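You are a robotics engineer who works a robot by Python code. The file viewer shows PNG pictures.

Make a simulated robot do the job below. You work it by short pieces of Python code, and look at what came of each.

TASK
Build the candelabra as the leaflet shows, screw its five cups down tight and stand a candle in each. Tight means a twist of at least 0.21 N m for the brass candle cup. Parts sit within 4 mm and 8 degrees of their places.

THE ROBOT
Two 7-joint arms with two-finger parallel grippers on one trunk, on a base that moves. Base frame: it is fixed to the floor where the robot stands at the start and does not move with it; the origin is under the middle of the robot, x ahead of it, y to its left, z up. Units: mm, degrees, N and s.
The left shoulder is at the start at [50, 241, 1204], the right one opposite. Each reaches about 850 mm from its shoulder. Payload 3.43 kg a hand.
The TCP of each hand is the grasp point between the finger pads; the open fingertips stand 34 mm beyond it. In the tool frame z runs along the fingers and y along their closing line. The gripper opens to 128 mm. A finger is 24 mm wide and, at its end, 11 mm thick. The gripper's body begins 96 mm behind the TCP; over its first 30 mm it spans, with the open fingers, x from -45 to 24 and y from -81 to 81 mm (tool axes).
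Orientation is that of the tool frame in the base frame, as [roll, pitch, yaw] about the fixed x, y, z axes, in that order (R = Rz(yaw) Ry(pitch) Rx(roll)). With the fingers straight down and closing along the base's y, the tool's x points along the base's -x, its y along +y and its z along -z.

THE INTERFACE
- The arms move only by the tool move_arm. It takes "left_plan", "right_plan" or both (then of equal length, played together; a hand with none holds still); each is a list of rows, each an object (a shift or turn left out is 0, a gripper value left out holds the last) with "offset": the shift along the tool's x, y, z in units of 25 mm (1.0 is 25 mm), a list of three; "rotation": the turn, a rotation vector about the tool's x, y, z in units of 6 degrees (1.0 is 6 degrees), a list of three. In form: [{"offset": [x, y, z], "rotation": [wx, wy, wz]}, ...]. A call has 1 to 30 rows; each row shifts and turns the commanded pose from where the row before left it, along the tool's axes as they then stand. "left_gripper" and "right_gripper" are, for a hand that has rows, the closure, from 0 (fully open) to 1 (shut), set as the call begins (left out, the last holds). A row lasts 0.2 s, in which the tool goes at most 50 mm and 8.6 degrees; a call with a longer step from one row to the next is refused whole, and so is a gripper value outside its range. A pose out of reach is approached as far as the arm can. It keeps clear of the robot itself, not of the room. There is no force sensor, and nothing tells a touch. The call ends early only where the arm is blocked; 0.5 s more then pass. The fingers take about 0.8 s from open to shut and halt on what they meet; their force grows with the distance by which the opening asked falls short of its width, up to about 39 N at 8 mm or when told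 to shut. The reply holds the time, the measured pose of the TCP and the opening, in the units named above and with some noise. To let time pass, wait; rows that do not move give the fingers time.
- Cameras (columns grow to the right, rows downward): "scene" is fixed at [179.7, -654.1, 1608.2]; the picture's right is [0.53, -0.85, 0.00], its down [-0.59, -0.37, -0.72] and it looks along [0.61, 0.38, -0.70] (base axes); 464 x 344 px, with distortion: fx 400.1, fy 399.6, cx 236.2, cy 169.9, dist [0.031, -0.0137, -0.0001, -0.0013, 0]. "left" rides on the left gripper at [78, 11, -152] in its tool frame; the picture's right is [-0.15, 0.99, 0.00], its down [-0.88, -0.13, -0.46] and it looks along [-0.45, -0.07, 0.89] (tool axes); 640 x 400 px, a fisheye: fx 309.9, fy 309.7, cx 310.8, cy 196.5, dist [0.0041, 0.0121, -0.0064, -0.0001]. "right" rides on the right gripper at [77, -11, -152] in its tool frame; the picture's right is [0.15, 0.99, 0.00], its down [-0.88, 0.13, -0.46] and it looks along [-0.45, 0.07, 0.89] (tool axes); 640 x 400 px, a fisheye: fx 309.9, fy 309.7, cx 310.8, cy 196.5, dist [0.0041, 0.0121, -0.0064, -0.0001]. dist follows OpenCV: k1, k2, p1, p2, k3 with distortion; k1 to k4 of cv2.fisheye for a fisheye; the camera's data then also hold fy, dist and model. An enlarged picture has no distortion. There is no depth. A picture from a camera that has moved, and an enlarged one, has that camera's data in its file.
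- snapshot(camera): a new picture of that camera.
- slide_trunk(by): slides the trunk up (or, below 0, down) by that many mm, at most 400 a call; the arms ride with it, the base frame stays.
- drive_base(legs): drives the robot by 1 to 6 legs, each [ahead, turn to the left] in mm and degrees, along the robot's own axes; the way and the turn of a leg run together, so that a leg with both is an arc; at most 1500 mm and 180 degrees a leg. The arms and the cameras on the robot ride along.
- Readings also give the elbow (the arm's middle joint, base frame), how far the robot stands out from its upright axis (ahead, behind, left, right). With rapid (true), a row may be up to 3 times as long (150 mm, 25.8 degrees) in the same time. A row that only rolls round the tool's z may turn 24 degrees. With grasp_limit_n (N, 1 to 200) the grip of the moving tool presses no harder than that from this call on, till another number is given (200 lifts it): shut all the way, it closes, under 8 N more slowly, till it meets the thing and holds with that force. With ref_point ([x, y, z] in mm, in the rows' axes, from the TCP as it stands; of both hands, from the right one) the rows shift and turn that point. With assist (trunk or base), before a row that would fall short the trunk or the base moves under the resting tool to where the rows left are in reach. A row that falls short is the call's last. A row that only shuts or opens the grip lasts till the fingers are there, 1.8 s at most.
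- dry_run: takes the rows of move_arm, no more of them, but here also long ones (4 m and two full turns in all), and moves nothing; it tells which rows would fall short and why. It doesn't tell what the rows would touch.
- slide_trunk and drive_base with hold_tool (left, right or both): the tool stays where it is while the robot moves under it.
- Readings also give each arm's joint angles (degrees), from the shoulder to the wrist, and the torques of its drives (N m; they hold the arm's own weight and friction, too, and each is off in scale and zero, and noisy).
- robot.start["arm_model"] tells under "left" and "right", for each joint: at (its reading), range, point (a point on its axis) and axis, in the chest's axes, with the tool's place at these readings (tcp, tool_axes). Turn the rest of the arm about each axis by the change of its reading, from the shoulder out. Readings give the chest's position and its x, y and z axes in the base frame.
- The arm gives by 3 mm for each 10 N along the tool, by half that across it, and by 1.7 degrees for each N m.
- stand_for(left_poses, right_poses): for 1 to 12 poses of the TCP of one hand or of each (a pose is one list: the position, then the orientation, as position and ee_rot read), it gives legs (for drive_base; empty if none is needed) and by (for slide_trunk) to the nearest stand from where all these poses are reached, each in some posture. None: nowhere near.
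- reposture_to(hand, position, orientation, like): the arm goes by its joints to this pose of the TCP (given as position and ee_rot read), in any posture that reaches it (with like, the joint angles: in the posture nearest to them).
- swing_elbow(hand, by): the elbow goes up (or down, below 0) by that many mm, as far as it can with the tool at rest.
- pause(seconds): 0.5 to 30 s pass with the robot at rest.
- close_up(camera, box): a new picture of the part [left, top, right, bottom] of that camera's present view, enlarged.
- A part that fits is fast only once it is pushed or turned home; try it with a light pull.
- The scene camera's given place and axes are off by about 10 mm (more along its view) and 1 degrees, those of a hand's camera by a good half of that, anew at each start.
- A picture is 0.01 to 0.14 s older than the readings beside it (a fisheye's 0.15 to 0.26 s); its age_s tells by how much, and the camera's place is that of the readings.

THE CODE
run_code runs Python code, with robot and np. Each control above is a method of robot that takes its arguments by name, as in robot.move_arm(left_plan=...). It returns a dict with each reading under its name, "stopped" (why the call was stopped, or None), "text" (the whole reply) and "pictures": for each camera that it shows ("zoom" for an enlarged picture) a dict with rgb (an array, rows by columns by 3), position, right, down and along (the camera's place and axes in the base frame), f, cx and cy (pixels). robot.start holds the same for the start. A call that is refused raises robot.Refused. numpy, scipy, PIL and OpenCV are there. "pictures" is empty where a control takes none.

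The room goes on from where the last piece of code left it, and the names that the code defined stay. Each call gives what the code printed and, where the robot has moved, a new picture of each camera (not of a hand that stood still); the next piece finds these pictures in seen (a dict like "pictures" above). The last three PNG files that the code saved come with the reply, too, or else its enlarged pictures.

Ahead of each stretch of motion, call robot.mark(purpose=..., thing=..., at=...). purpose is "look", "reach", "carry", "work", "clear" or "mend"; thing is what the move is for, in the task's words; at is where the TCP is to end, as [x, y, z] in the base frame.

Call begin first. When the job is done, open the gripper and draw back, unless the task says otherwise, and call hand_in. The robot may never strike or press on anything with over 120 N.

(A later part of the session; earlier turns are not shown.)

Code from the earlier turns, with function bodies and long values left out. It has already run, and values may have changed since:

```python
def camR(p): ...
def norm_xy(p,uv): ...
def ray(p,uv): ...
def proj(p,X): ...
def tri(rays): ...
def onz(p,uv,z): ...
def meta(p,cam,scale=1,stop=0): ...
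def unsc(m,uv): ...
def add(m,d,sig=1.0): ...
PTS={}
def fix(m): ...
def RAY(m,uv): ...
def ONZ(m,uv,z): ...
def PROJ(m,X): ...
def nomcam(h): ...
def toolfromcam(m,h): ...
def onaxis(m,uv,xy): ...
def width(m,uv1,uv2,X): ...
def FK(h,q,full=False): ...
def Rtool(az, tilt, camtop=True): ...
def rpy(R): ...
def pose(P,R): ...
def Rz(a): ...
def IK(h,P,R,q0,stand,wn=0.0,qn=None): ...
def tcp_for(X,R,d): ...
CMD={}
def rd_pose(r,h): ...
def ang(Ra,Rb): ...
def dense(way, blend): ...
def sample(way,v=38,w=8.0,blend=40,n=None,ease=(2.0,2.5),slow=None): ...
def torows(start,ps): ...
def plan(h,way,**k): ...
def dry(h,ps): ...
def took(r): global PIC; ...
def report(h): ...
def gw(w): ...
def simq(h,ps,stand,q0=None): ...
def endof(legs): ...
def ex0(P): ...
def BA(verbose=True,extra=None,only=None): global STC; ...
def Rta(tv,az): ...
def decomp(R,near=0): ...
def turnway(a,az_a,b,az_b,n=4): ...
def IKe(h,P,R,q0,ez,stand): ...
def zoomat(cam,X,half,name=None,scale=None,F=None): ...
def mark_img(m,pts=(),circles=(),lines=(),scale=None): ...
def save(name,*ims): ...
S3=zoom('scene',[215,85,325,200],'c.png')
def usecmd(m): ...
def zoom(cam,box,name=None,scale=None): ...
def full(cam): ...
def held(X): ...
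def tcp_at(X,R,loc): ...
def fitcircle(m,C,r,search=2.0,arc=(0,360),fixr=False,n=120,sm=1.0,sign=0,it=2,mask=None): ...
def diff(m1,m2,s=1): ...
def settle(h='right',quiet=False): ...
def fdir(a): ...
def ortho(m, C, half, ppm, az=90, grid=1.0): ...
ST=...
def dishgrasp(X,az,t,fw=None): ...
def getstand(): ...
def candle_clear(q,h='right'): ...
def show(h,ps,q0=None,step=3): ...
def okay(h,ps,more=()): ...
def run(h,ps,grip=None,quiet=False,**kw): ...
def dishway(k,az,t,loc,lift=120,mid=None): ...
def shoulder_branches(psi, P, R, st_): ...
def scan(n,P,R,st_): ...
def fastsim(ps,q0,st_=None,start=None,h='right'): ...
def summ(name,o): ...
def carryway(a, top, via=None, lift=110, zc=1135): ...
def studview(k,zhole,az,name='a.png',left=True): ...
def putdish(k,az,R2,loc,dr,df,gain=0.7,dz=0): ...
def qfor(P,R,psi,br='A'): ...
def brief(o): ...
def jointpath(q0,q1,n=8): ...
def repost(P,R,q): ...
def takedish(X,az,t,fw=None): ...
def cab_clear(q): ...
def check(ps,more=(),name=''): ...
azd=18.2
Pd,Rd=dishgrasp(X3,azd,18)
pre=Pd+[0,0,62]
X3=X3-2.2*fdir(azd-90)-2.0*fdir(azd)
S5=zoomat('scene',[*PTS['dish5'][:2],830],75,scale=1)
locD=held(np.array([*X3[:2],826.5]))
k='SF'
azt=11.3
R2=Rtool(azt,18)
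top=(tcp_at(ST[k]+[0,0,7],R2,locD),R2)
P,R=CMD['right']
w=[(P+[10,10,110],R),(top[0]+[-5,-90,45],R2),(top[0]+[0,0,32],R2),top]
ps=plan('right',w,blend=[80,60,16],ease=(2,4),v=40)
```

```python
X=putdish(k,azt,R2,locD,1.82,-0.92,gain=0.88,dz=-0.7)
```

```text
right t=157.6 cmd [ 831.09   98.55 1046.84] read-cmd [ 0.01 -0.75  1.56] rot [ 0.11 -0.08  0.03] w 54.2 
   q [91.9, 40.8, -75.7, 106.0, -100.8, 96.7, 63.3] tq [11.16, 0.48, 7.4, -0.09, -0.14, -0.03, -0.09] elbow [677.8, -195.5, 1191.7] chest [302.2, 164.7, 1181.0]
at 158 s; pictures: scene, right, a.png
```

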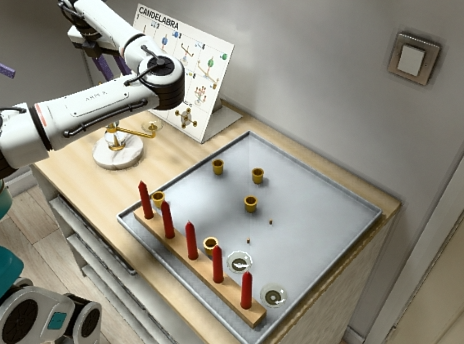

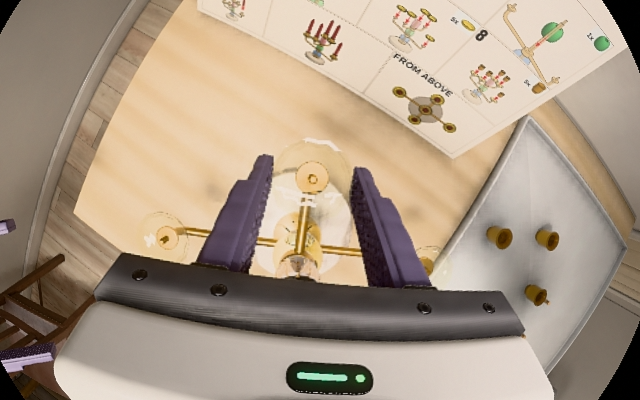

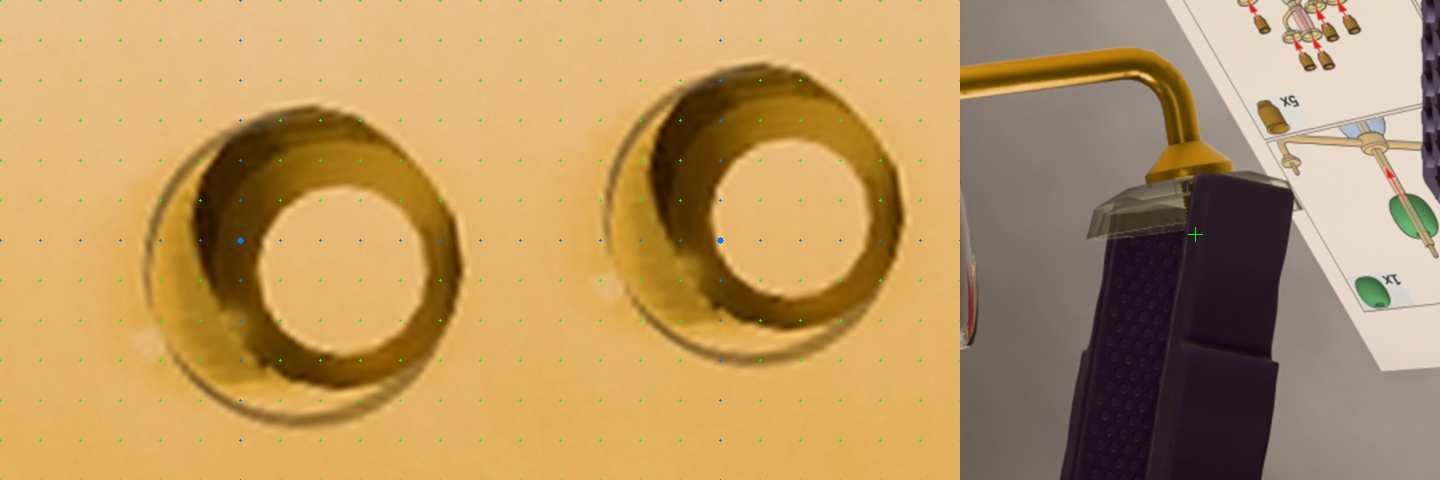

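```python
ST['SF']=ST['SF']+1.75*fdir(azt-90)-0.1*fdir(azt)
T3=(np.array([847.96,-380.68,937.54]),Rtool(-25,38))
def ontool(m,uv,T,y):
    o,d=RAY(m,uv); o=T[1].T@(o-T[0]); d=T[1].T@d; return o+d*(y-o[1])/d[1]
for nm,uv,y in [('box front low',(420,585),20),('box back low',(330,530),20),('box front up',(455,550),20),('cam front',(590,140),4),('cam front2',(548,183),4),('cam back',(575,85),4),('body corner -x',(572,630),63),('body corner +x',(668,520),63)]: print(nm,ontool(S3,uv,T3,y))
for nm,az,t in [('dish4',-15.7,-8),('dish4',134.3,10),('dish4',14.3,0),('dish5',-57.1,-10),('dish5',122.9,10)]:
    g=dishgrasp(PTS[nm],az,t); scan(f'{nm} {az} {t}',*g,getstand())
    for br in 'AB':
        q=qfor(*g,110,br)
        if q is not None: print('    ',br,np.round(q),int(candle_clear(q)))
```

```text
box front low [ -41.45   20.   -107.92]
box back low [ -43.28   20.   -160.05]
box front up [ -26.47   20.   -106.18]
cam front [  90.15    4.   -167.  ]
cam front2 [  73.08    4.   -168.7 ]
cam back [  97.65    4.   -188.26]
body corner -x [-20.58  63.   -94.07]
body corner +x [ 22.84  63.   -94.57]
dish4 -15.7 -8 A psi60..85(z1033..1118) psi165..195(z1335..1335) | B psi60..195(z1033..1335)
     B [ 72. 110. -95.  94. -84.  76.  10.] 148
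dish4 134.3 10 A psi60..85(z1037..1118) psi165..195(z1326..1326) | B psi60..195(z1037..1326)
     B [  74.  110.  -97.   90.  -78.   76. -147.] 149
dish4 14.3 0 A psi50..80(z995..1098) psi170..195(z1352..1348) | B psi50..195(z995..1348)
     B [ 74. 117. -98. 102. -87.  67. -19.] 135
dish5 -57.1 -10 A psi50..85(z1043..1123) psi170..195(z1278..1275) | B psi50..195(z1043..1275)
     B [  83.  108. -105.   65.  -74.   81.   22.] 144
dish5 122.9 10 A psi50..85(z1043..1123) psi170..195(z1278..1275) | B psi50..195(z1043..1275)
     B [  83.  108. -105.   65.  -74.   81. -158.] 144
at 158 s; pictures: none, as the robot has not moved
```

```python
P,R=CMD['right']
azd=-15.7; X4=np.array([*PTS['dish4'][:2],834])+[0.5,-0.8,0]; Pd,Rd=dishgrasp(X4,azd,0); pre=Pd+[0,0,62]+4*fdir(azd); print(Pd)
ps=plan('right',[(P+[0,0,62],R),(np.array([790,-120,1100.]),Rtool(0,10)),(pre+[35,0,70],Rd),(pre,Rd)],blend=[32,120,50],v=42)
for P_,R_t in ps[::2]: print(np.round(P_+R_t[:,2]*34))
if check(ps,[(Pd+[0,0,30],Rd),(Pd,Rd)]):
    robot.mark(purpose='clear',thing='glass dish',at=(P+[0,0,55]).tolist())
    r=run('right',[CMD['right']],grip=gw(67),quiet=True)
    robot.mark(purpose='reach',thing='glass dish',at=Pd.tolist())
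    r=run('right',ps,quiet=True); settle()
    Dz=zoomat('right',X4,42,scale=1); save('a.png',ortho(Dz,X4,36,10,azd,grid=4))
    X5=np.array([*PTS['dish5'][:2],834]); D5z=zoomat('right',X5,70,scale=1); save('b.png',ortho(D5z,X5,60,7,-13.7,grid=10))
```

```text
[ 614.46 -407.91  859.3 ]
[ 841.  101. 1027.]
[ 834.   65. 1075.]
[ 818.  -14. 1071.]
[ 798.  -91. 1063.]
[ 771. -165. 1047.]
[ 739. -235. 1023.]
[ 706. -303.  997.]
[ 672. -370.  972.]
[ 635. -409.  920.]
[ 618. -409.  887.]
             [  86.  118. -104.  102.  -92.   73.   11.] err 0.2 elz 1184 margin 7 j6 cand 133 rows 21
   candelabra clearance 214
right t=163.2 cmd [ 618.31 -408.99  921.3 ] read-cmd [0.09 0.29 1.6 ] rot [ 0.  -0.   0.1] w 67.3 
   q [86.6, 119.5, -92.9, 102.8, -89.7, 83.9, 10.4] tq [-1.24, 1.24, 7.99, -0.17, 0.02, 0.05, -0.09] elbow [322.6, -362.4, 1187.4] chest [302.0, 164.3, 1182.9]
at 163 s; pictures: scene, right, a.png, b.png
```

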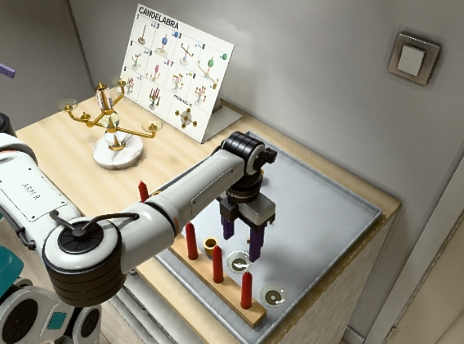

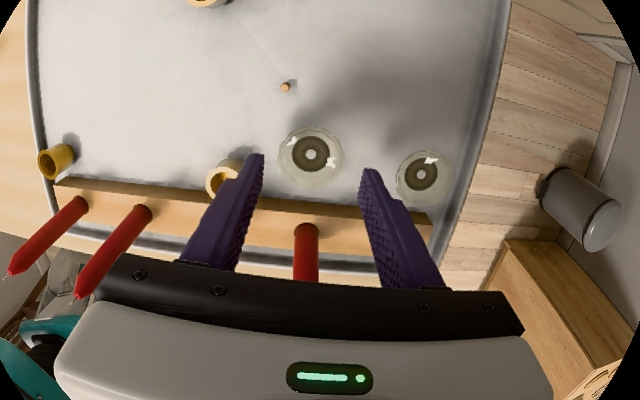

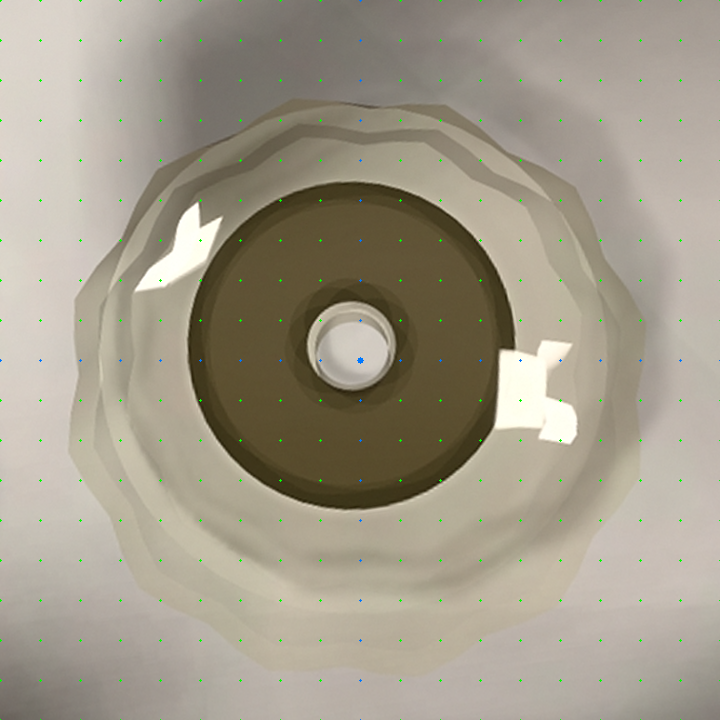

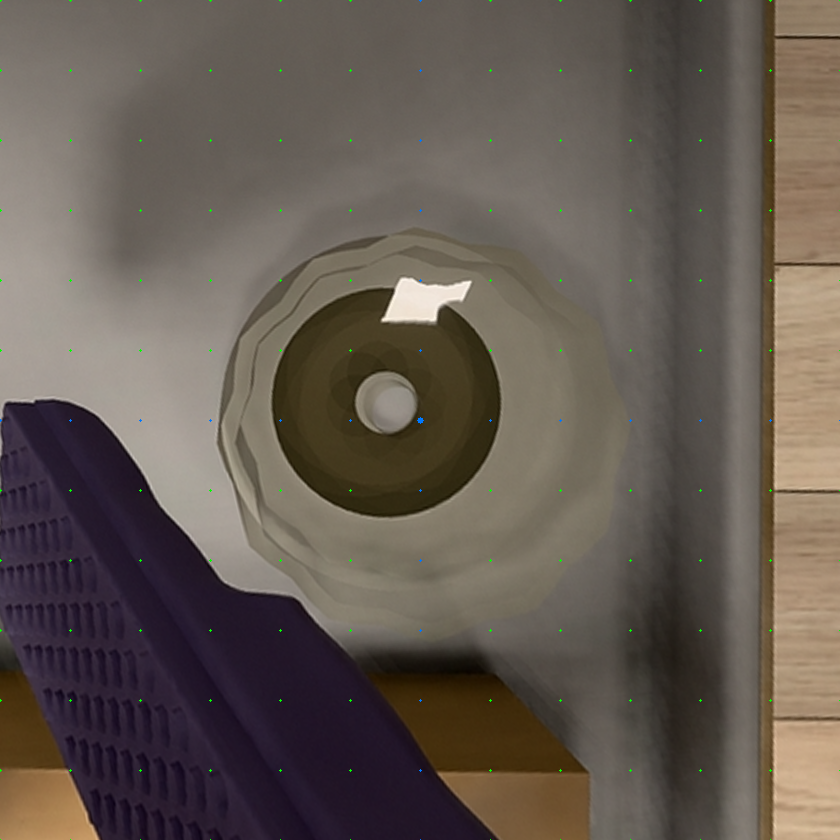

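```python
X5=X5-1.2*fdir(-13.7)
X4=X4-0.2*fdir(azd-90)-1.8*fdir(azd); azd=-17.7
Dh=takedish(X4,azd,0)
```

```text
right t=167.0 cmd [ 612.78 -407.23  859.3 ] read-cmd [-0.18 -0.57  0.7 ] rot [0.06 0.19 0.1 ] w 54.3 
   q [84.9, 118.1, -102.7, 101.7, -91.1, 72.8, 12.7] tq [-0.9, 2.12, 7.66, 0.04, 0.02, 0.02, -0.08] elbow [327.0, -365.0, 1185.2] chest [301.2, 164.9, 1178.3]
at 167 s; pictures: scene, right, a.png
```

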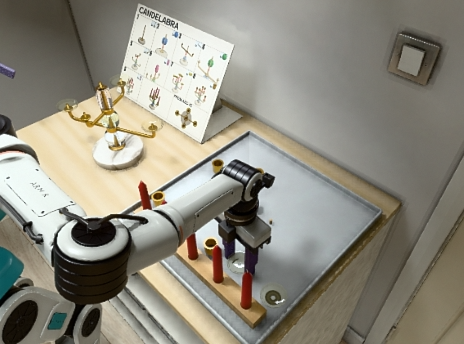

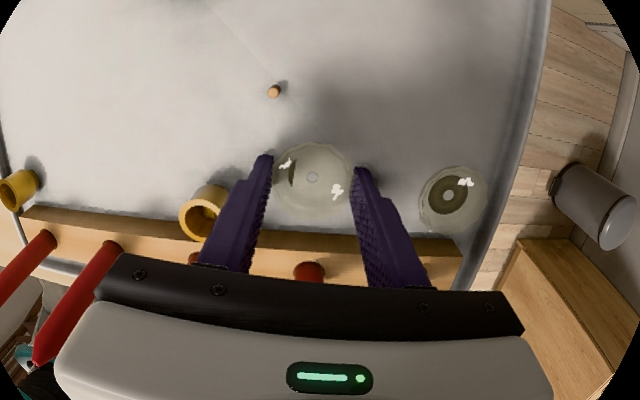

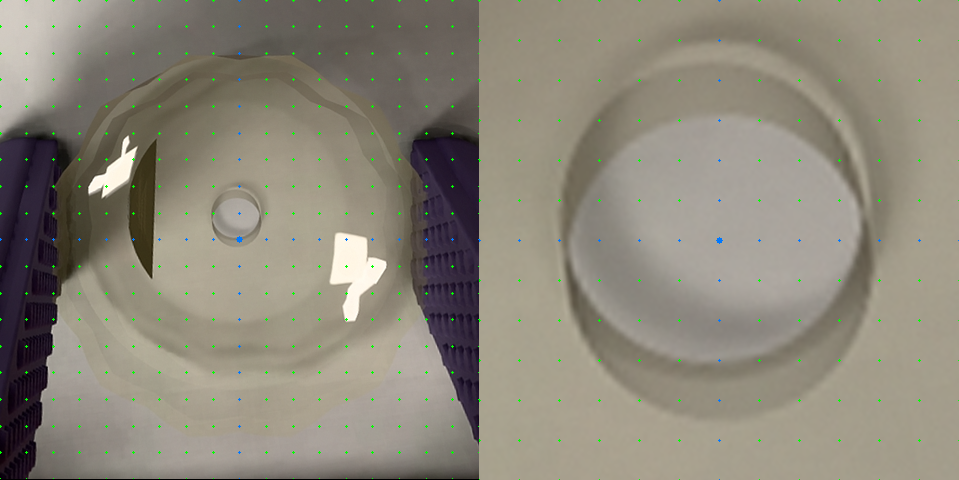

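```python
locD=held(np.array([*X4[:2],826.7])-0.55*fdir(azd)); print(locD)
k='SN'; azt=11.3; R2=Rtool(azt,0); top=(tcp_at(ST[k]+[0,0,7.2],R2,locD),R2); P,R=CMD['right']
w=[(P+[12,-3,60],R),(P+[60,10,190],R),(top[0]+[5,-90,42],R2),(top[0]+[0,0,32],R2),top]
ps=plan('right',w,blend=[30,70,60,16],ease=(2,4),v=40)
for P_,R_t in ps[::2]: print(np.round(P_+R_t@locD))
if check(ps,[(top[0]-[0,0,20],R2)]):
    robot.mark(purpose='carry',thing='glass dish',at=(top[0]-[0,0,19]).tolist())
    r=run('right',ps,quiet=True); settle(); studview(k,ST[k][2]+7.2,azt)
    Lz=zoomat('left',ST[k]+[0,0,3],34,scale=1.3); save('b.png',mark_img(Lz,[ST[k]]))
```

```text
[-0.55  0.   32.6 ]
[ 615. -408.  839.]
[ 632. -408.  908.]
[ 659. -396.  981.]
[ 674. -337. 1025.]
[ 676. -260. 1038.]
[ 679. -182. 1049.]
[ 681. -105. 1061.]
[ 683.  -27. 1070.]
[ 680.   48. 1066.]
[ 679.   70. 1038.]
             [102.  47. -83. 123. -74.  99.  78.] err 0.2 elz 1229 margin 1 j6 cand 144 rows 21
   candelabra clearance 233
right t=171.8 cmd [ 679.23   69.84 1064.5 ] read-cmd [ 0.47 -0.74  1.6 ] rot [-0.14  0.18  0.  ] w 54.3 
   q [105.5, 46.7, -83.4, 121.8, -71.1, 99.3, 77.6] tq [9.34, 0.48, 6.95, -1.63, 0.01, 0.07, -0.08] elbow [655.2, -221.6, 1246.3] chest [301.6, 164.0, 1183.9]
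at 172 s; pictures: scene, right, a.png, b.png
```

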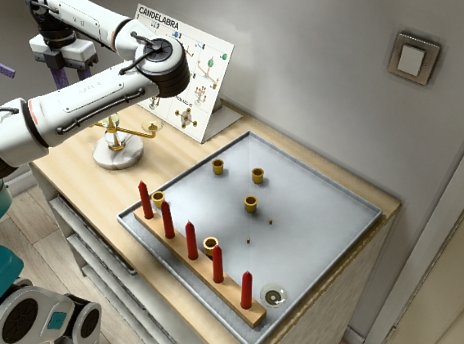

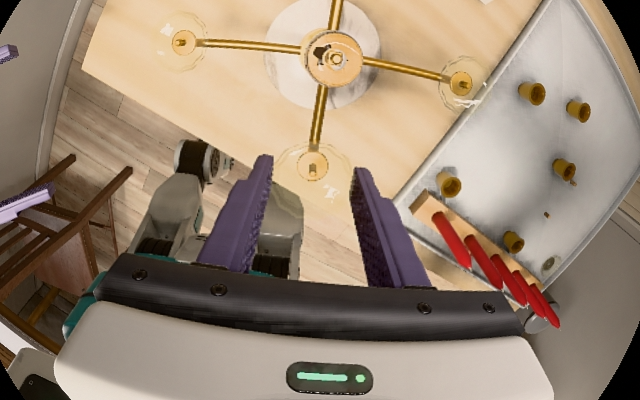

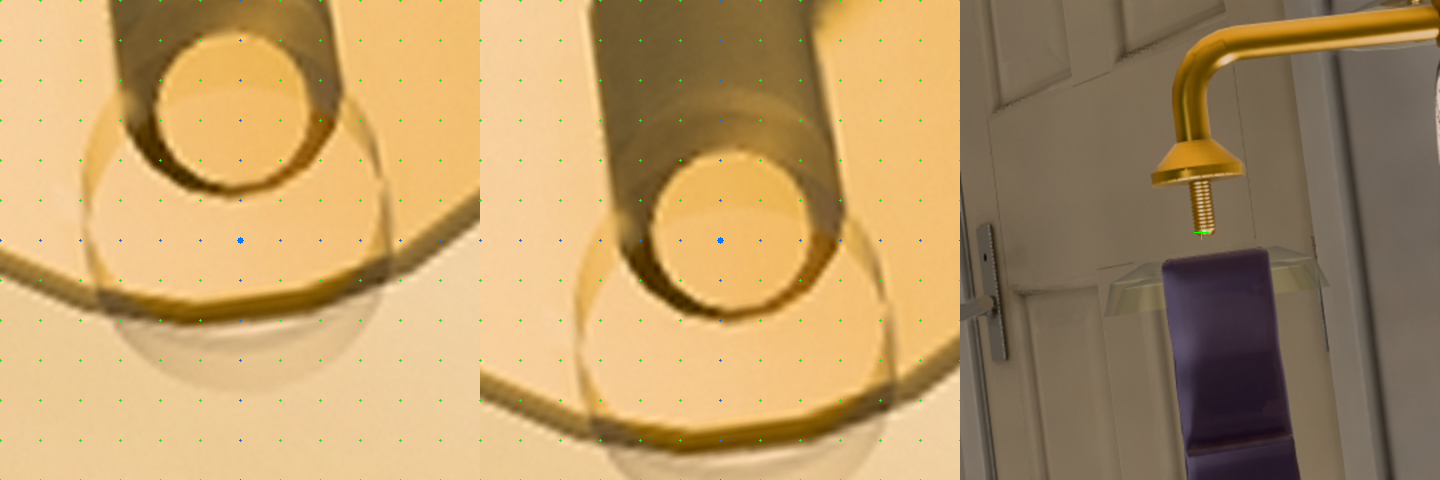

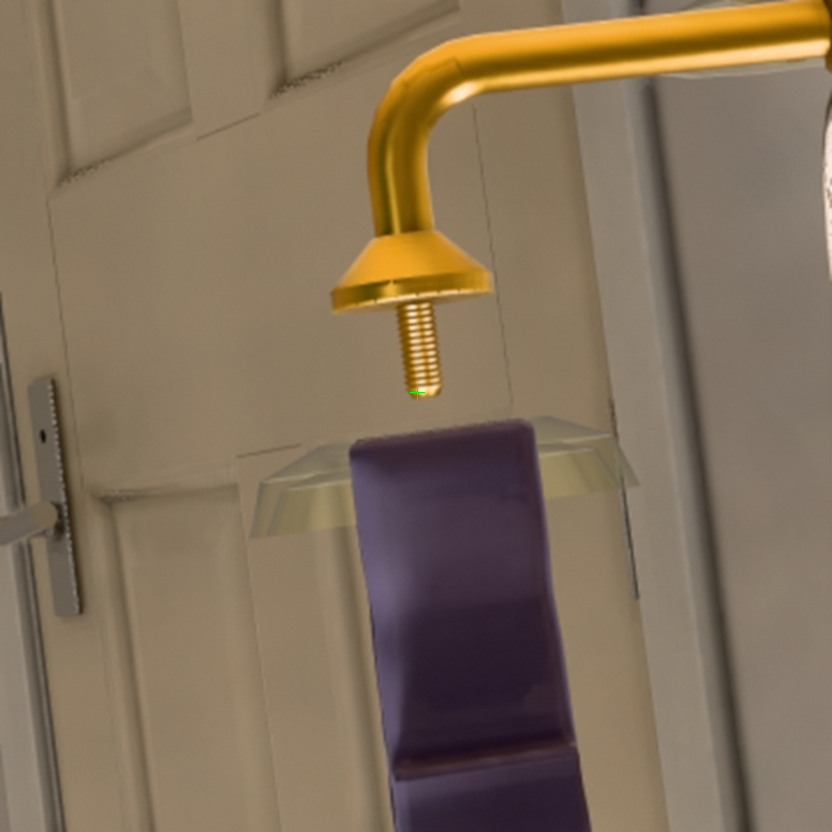

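```python
X=putdish(k,azt,R2,locD,0.28,-0.35,gain=0.9,dz=-0.5)
```

```text
right t=173.7 cmd [ 678.97   69.53 1044.8 ] read-cmd [0.93 0.27 1.7 ] rot [-0.14  0.18  0.  ] w 54.3 
   q [103.3, 47.3, -84.6, 123.2, -73.9, 97.6, 77.7] tq [9.32, 0.0, 6.79, -1.38, 0.0, 0.0, -0.08] elbow [656.5, -226.3, 1237.8] chest [301.5, 164.0, 1183.9]
at 174 s; pictures: scene, right, a.png
```

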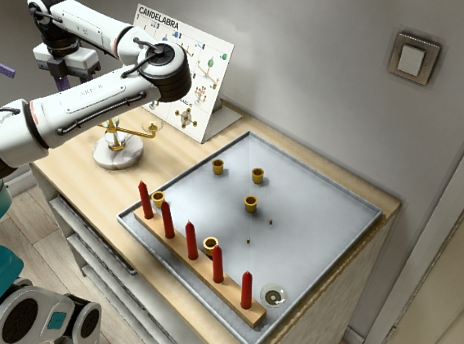

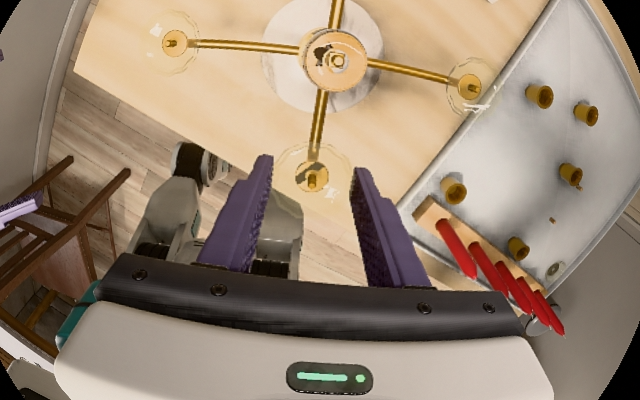

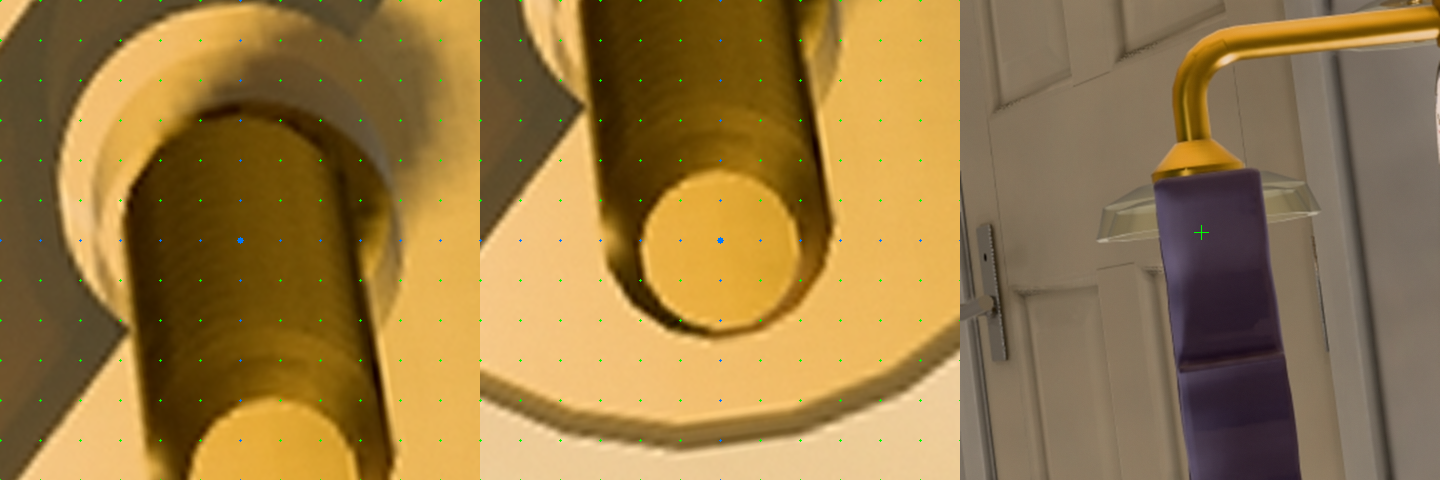

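```python
ST['SN']=ST['SN']+0.15*fdir(azt-90)-0.3*fdir(azt)
Cz=zoomat('right',ST['C'],12,scale=1); imc=ortho(Cz,ST['C'],6,30,11.3)
P,R=CMD['right']
azd=-55.7; Pd,Rd=dishgrasp(X5,azd,-4,fw=13); pre=Pd+[0,0,45]+2*fdir(azd); print(Pd,X5)
ps=plan('right',[(P+[0,0,62],R),(np.array([680,-200,1090.]),Rtool(-20,-2)),(pre+[25,0,100],Rd),(pre,Rd)],blend=[32,120,60],v=42)
for P_,R_t in ps[::2]: print(np.round(P_+R_t[:,2]*34))
if check(ps,[(Pd+[0,0,30],Rd),(Pd,Rd)]):
    robot.mark(purpose='clear',thing='glass dish',at=(P+[0,0,55]).tolist())
    r=run('right',[CMD['right']],grip=gw(63.5),quiet=True)
    robot.mark(purpose='reach',thing='glass dish',at=Pd.tolist())
    r=run('right',ps,quiet=True); settle()
    Dz=zoomat('right',X5,62,scale=1); save('a.png',ortho(Dz,[*X5[:2],823.7],55,9,azd,grid=5)); save('b.png',imc)
    Sz=zoomat('scene',X5+[0,0,60],110,'c.png',scale=2)
```

```text
[ 582.09 -511.57  860.05] [ 580.18 -508.77  834.  ]
[ 679.   70. 1024.]
[ 679.   31. 1070.]
[ 679.  -51. 1065.]
[ 678. -132. 1059.]
[ 671. -213. 1048.]
[ 657. -291. 1031.]
[ 640. -368. 1010.]
[ 622. -445.  989.]
[ 601. -507.  946.]
[ 584. -511.  881.]
             [  83.  114. -104.   75.  -80.   74.   26.] err 0.3 elz 1192 margin 1 j6 cand 138 rows 22
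   candelabra clearance 246
right t=180.9 cmd [ 583.22 -513.23  905.05] read-cmd [0.88 0.43 0.55] rot [-0.03  0.22 -0.29] w 63.4 
   q [72.8, 115.3, -91.7, 75.8, -76.6, 78.9, 26.1] tq [-1.62, 5.88, 7.39, -0.99, 0.03, 0.15, -0.06] elbow [350.8, -366.3, 1216.9] chest [300.8, 164.7, 1179.4]
at 181 s; pictures: scene, right, a.png, b.png, c.png
```

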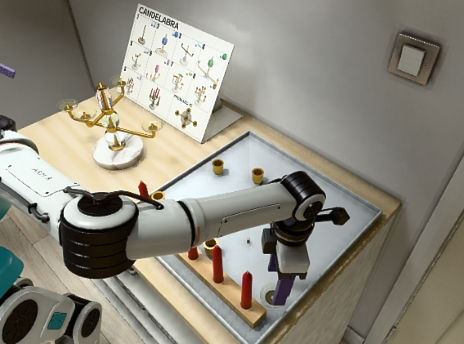

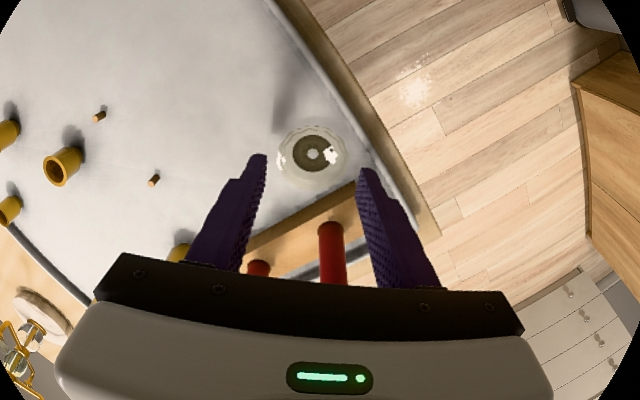

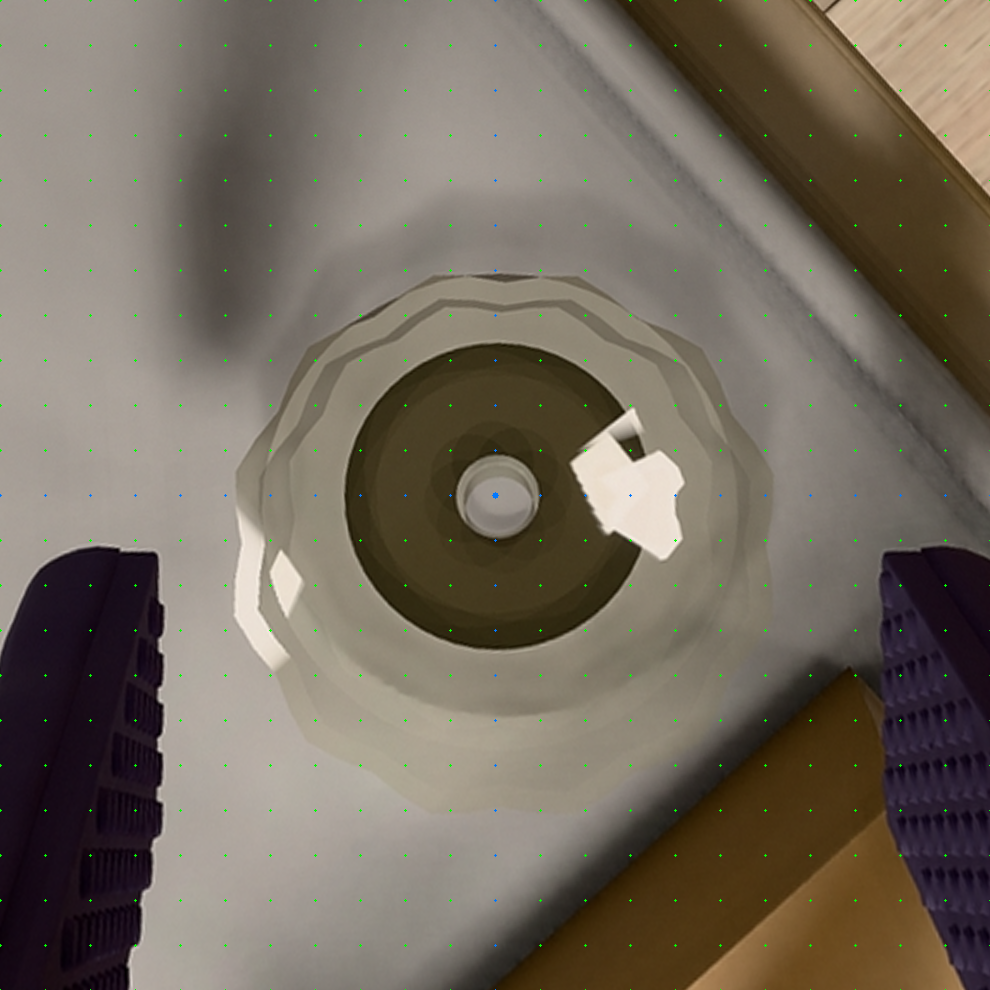

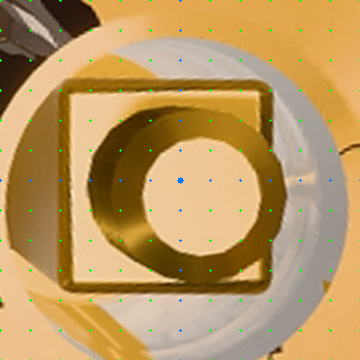

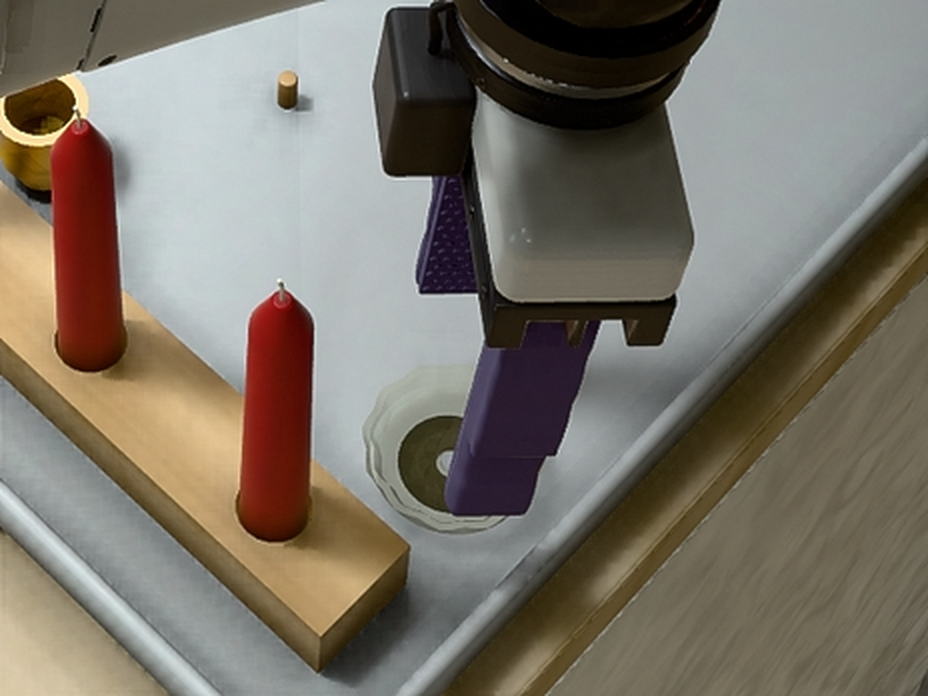

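```python
X5=X5+0.1*fdir(azd-90)-0.1*fdir(azd)
Dh=takedish(X5,azd,-4,fw=10.0)
```

```text
right t=184.3 cmd [ 580.27 -509.07  860.05] read-cmd [-0.17 -1.33  0.15] rot [-0.03  0.22 -0.29] w 54.6 
   q [72.9, 113.4, -100.0, 75.2, -74.2, 71.0, 25.3] tq [-1.19, 5.53, 6.81, -1.3, 0.01, 0.12, -0.08] elbow [357.1, -369.6, 1205.4] chest [300.8, 164.7, 1179.4]
at 184 s; pictures: scene, right, a.png
```

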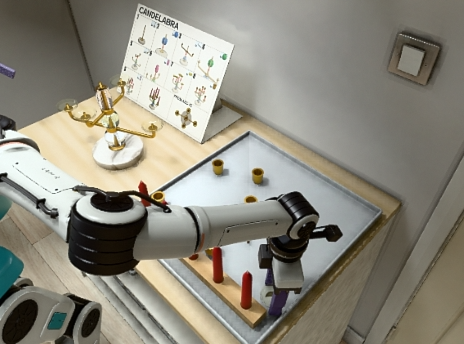

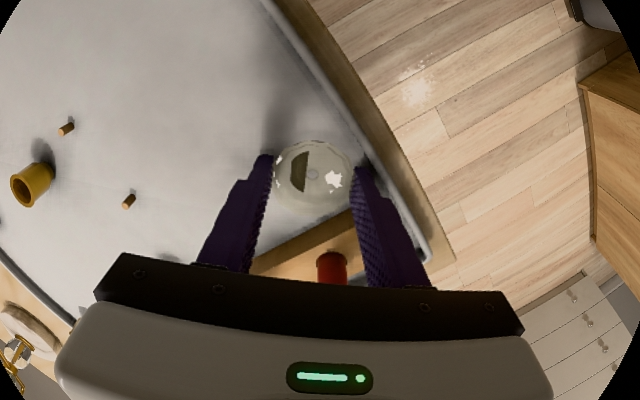

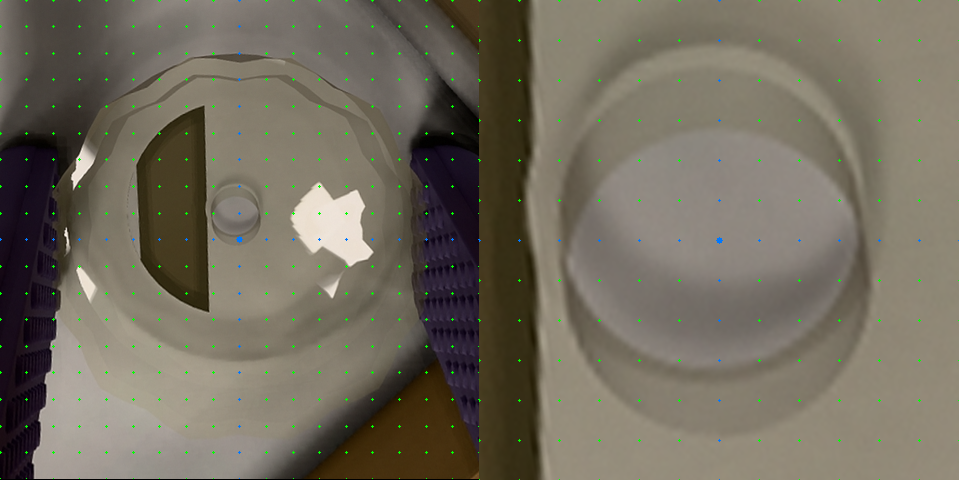

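```python
ST['C']=ST['C']+0.55*fdir(11.3-90)-0.45*fdir(11.3)
locD=held(np.array([*X5[:2],826.7])-0.95*fdir(azd)); print(locD)
k='C'; azt=11.3; R2=Rtool(azt,-4); top=(tcp_at(ST[k]+[0,0,7.2],R2,locD),R2); P,R=CMD['right']
w=[(P+[4,0,55],R),(P+[90,15,160],Rtool(-48,-4)),(top[0]+[0,-90,36],Rtool(5,-4)),(top[0]+[0,0,30],R2),top]
ps=plan('right',w,blend=[27,70,60,16],ease=(2,4),v=42)
for P_,R_t in ps[::2]: print(np.round(P_+R_t@locD))
if check(ps,[(top[0]-[0,0,20],R2)]):
    robot.mark(purpose='carry',thing='glass dish',at=(top[0]-[0,0,19]).tolist())
    r=run('right',ps,quiet=True); settle(); studview(k,ST[k][2]+7.2,azt)
    Lz=zoomat('left',ST[k]+[0,0,3],34,scale=1.3); save('b.png',mark_img(Lz,[ST[k]]))
```

```text
[ 0.98  0.   33.37]
[ 580. -508.  839.]
[ 603. -505.  906.]
[ 652. -489.  965.]
[ 681. -429. 1002.]
[ 695. -353. 1020.]
[ 709. -278. 1039.]
[ 722. -203. 1057.]
[ 736. -128. 1075.]
[ 750.  -52. 1093.]
[ 758.   25. 1102.]
[ 759.   84. 1091.]
[ 759.   85. 1069.]
             [-52. 145.  65.  98. -57.  87.  55.] err 0.2 elz 1334 margin 1 j2 cand 150 rows 24
   candelabra clearance 256
right t=190.8 cmd [ 760.09   85.44 1102.05] read-cmd [-0.59 -0.04  0.85] rot [-0.02  0.1  -0.1 ] w 54.6 
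   q [-48.7, 145.9, 62.5, 96.8, -53.7, 87.7, 53.1] tq [11.37, 1.89, 6.88, -2.95, 0.08, 0.1, -0.09] elbow [632.5, -174.4, 1353.6] chest [302.2, 165.5, 1183.6]
at 191 s; pictures: scene, right, a.png, b.png
```

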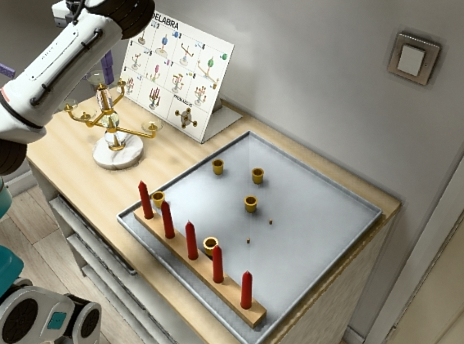

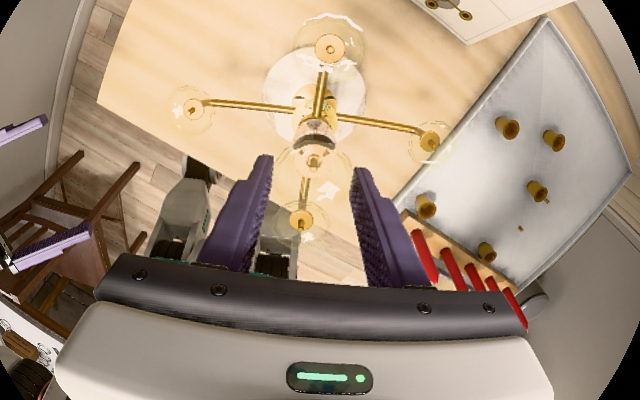

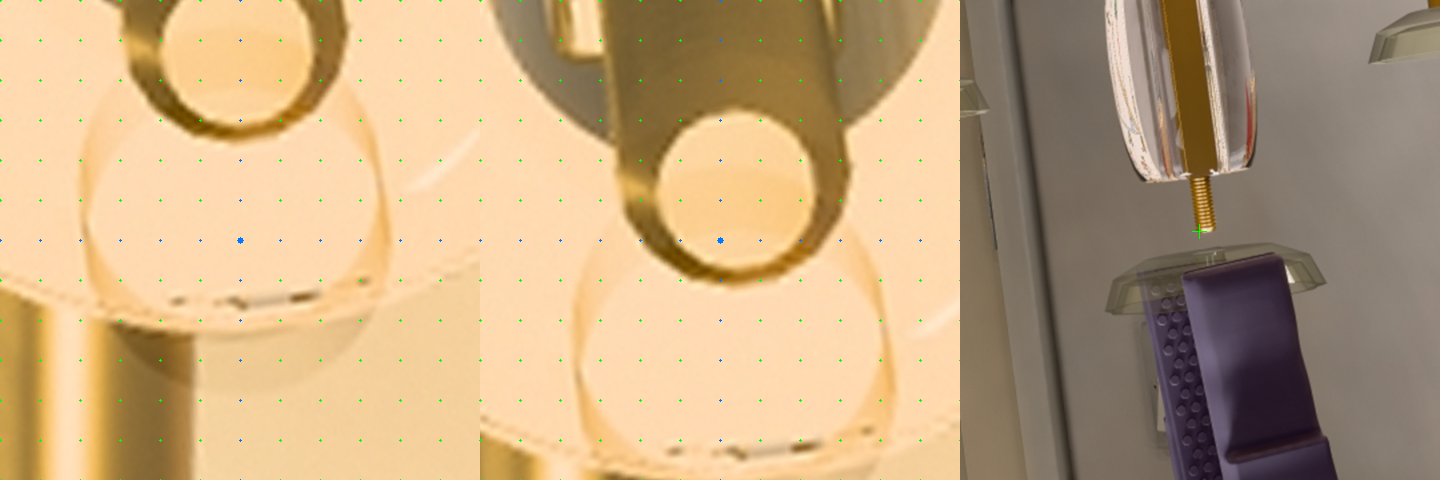

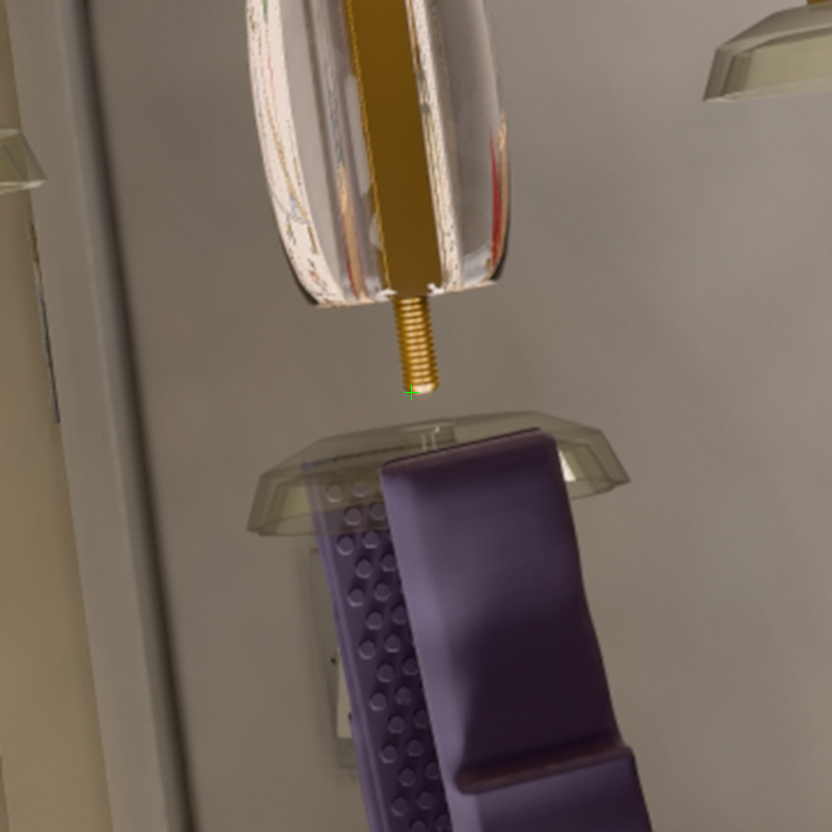

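```python
X=putdish(k,azt,R2,locD,0.5,0.45,gain=0.9,dz=-0.6)
```

```text
right t=192.6 cmd [ 760.58   85.08 1082.25] read-cmd [ 0.52 -0.68  0.55] rot [ 0.06  0.22 -0.01] w 54.6 
   q [-49.9, 145.7, 61.1, 98.3, -55.0, 85.0, 53.5] tq [11.09, 2.0, 6.99, -3.01, 0.07, 0.1, -0.1] elbow [636.5, -173.5, 1345.6] chest [302.2, 165.5, 1183.6]
at 193 s; pictures: scene, right, a.png
```

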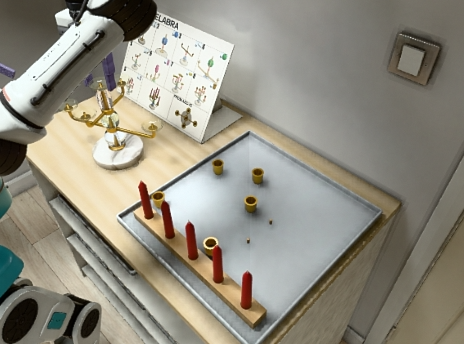

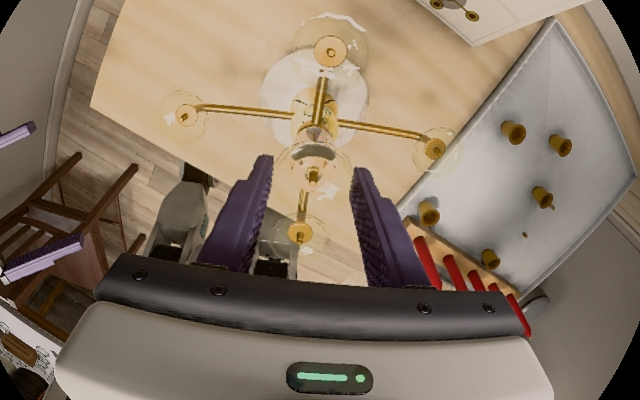

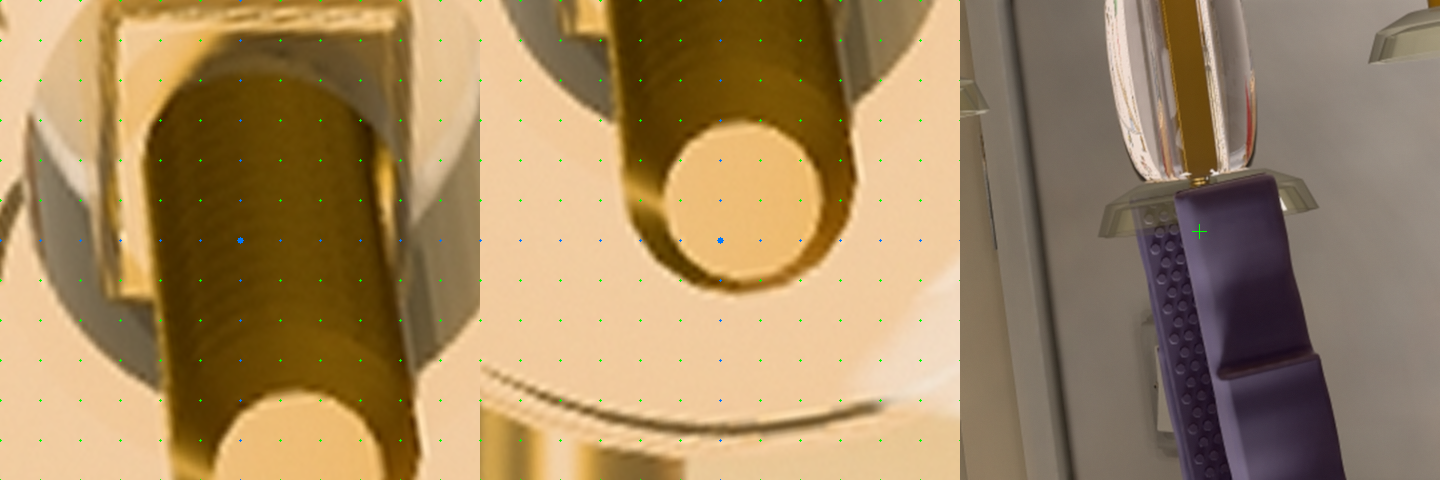

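```python
ST['C']=ST['C']+0.5*fdir(azt-90)+0.6*fdir(azt)
P,R=CMD['right']
robot.mark(purpose='clear',thing='glass dish',at=(P+[10,-40,60]).tolist())
r=run('right',[CMD['right']],grip=gw(66),quiet=True)
ps=plan('right',[(P+[0,0,36],R),(P+[12,-50,55],R)],blend=18,v=28)
assert okay('right',ps)
r=run('right',ps,quiet=True); settle()
Lz=zoomat('left',ST['C']-[0,0,60],135,'a.png',scale=1.6)
def rollps(P,az0,az1,dz=0,step=24):
    n=int(np.ceil(abs(az1-az0)/step)); return [(P+[0,0,dz*(i+1)/n],Rtool(az0+(az1-az0)*(i+1)/n,0)) for i in range(n)]
for cup,k in (('cupA','LL'),):
  for az in (150,170):
    for psi in (85,100):
        Rv=Rtool(az,0); g=(np.array([*PTS[cup][:2],873.]),Rv); pre=(g[0]+[0,0,65],Rv); q0=qfor(*pre,psi)
        print(az,psi,np.round(q0)); q1=summ(' down',fastsim(sample([pre,g]),q0))
        top=(ST[k]+[0,0,49.5+48],Rv)
        q2=summ(' carry',fastsim(sample([g,(g[0]+[0,0,110],Rv),(np.array([815,20,1150.]),Rv),(np.r_[ST[k][:2],1135],Rv),top,(top[0]-[0,0,50],Rv)],blend=[60,80,40,1]),q1))
        q3=summ(' cw',fastsim(rollps(top[0]-[0,0,50],az,az-230),q2))
        q4=summ(' ccw',fastsim(rollps(top[0]-[0,0,50],az-230,az+80),q3))
```

```text
right t=195.6 cmd [ 772.58   35.08 1137.25] read-cmd [1.52 0.32 1.05] rot [ 0.06  0.22 -0.01] w 66.7 
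   q [-45.2, 140.2, 62.1, 93.4, -54.0, 94.9, 46.3] tq [10.17, 4.02, 6.82, -2.96, 0.06, 0.08, -0.09] elbow [615.2, -207.3, 1353.0] chest [302.2, 165.6, 1183.6]
150 85 [  75.   73.  -73.   89.  -94.   93. -123.]
 down        [  68.   72.  -76.   88.  -96.   83. -123.] err 0.1 elz 1146 margin 23 j6 cand 167 rows 4
 carry       [ 95.  20. -84.  96. -85.  97. -61.] err 0.3 elz 1210 margin 1 j6 cand 171 rows 21
 cw          [102.  20. -93.  96. -78.  90. 168.] err 0.0 elz 1245 margin 4 j7 cand 240 rows 10
 ccw         [  93.   19.  -82.   96.  -86.   98. -141.] err 0.0 elz 1202 margin 16 j6 cand 234 rows 13
150 100 [ 110.   72. -117.   89.  -84.   82. -123.]
 down        [ 103.   71. -120.   87.  -85.   72. -123.] err 0.1 elz 1199 margin 26 j3 cand 211 rows 4
 carry       [ 114.   18. -108.   96.  -68.   78.  -66.] err 0.2 elz 1301 margin 15 j6 cand 216 rows 21
 cw          [ 140.   -1. -142.   96.  -28.   54.  140.] err 0.0 elz 1411 margin 4 j3 cand 288 rows 10
 ccw         [ 108.   19. -100.   96.  -74.   84. -144.] err 0.0 elz 1272 margin 8 j3 cand 271 rows 13
170 85 [  75.   73.  -73.   89.  -94.   93. -143.]
 down        [  68.   72.  -76.   88.  -96.   83. -143.] err 0.1 elz 1146 margin 23 j6 cand 167 rows 4
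 carry       [ 95.  20. -84.  96. -85.  97. -81.] err 0.3 elz 1210 margin 1 j6 cand 171 rows 21
 cw          [102.  20. -93.  96. -78.  90. 148.] err 0.0 elz 1245 margin 18 j6 cand 240 rows 10
 ccw         [  93.   19.  -82.   96.  -86.   98. -161.] err 0.0 elz 1202 margin 10 j7 cand 234 rows 13
170 100 [ 110.   72. -117.   89.  -84.   82. -143.]
 down        [ 103.   71. -120.   88.  -85.   72. -143.] err 0.1 elz 1199 margin 26 j3 cand 211 rows 4
 carry       [ 114.   18. -108.   96.  -68.   78.  -86.] err 0.2 elz 1301 margin 15 j6 cand 216 rows 21
 cw          [ 140.   -1. -142.   96.  -28.   54.  120.] err 0.0 elz 1411 margin 4 j3 cand 288 rows 10
 ccw         [ 108.   19. -100.   96.  -74.   84. -164.] err 0.0 elz 1272 margin 8 j7 cand 271 rows 13
at 196 s; pictures: scene, right, a.png
```

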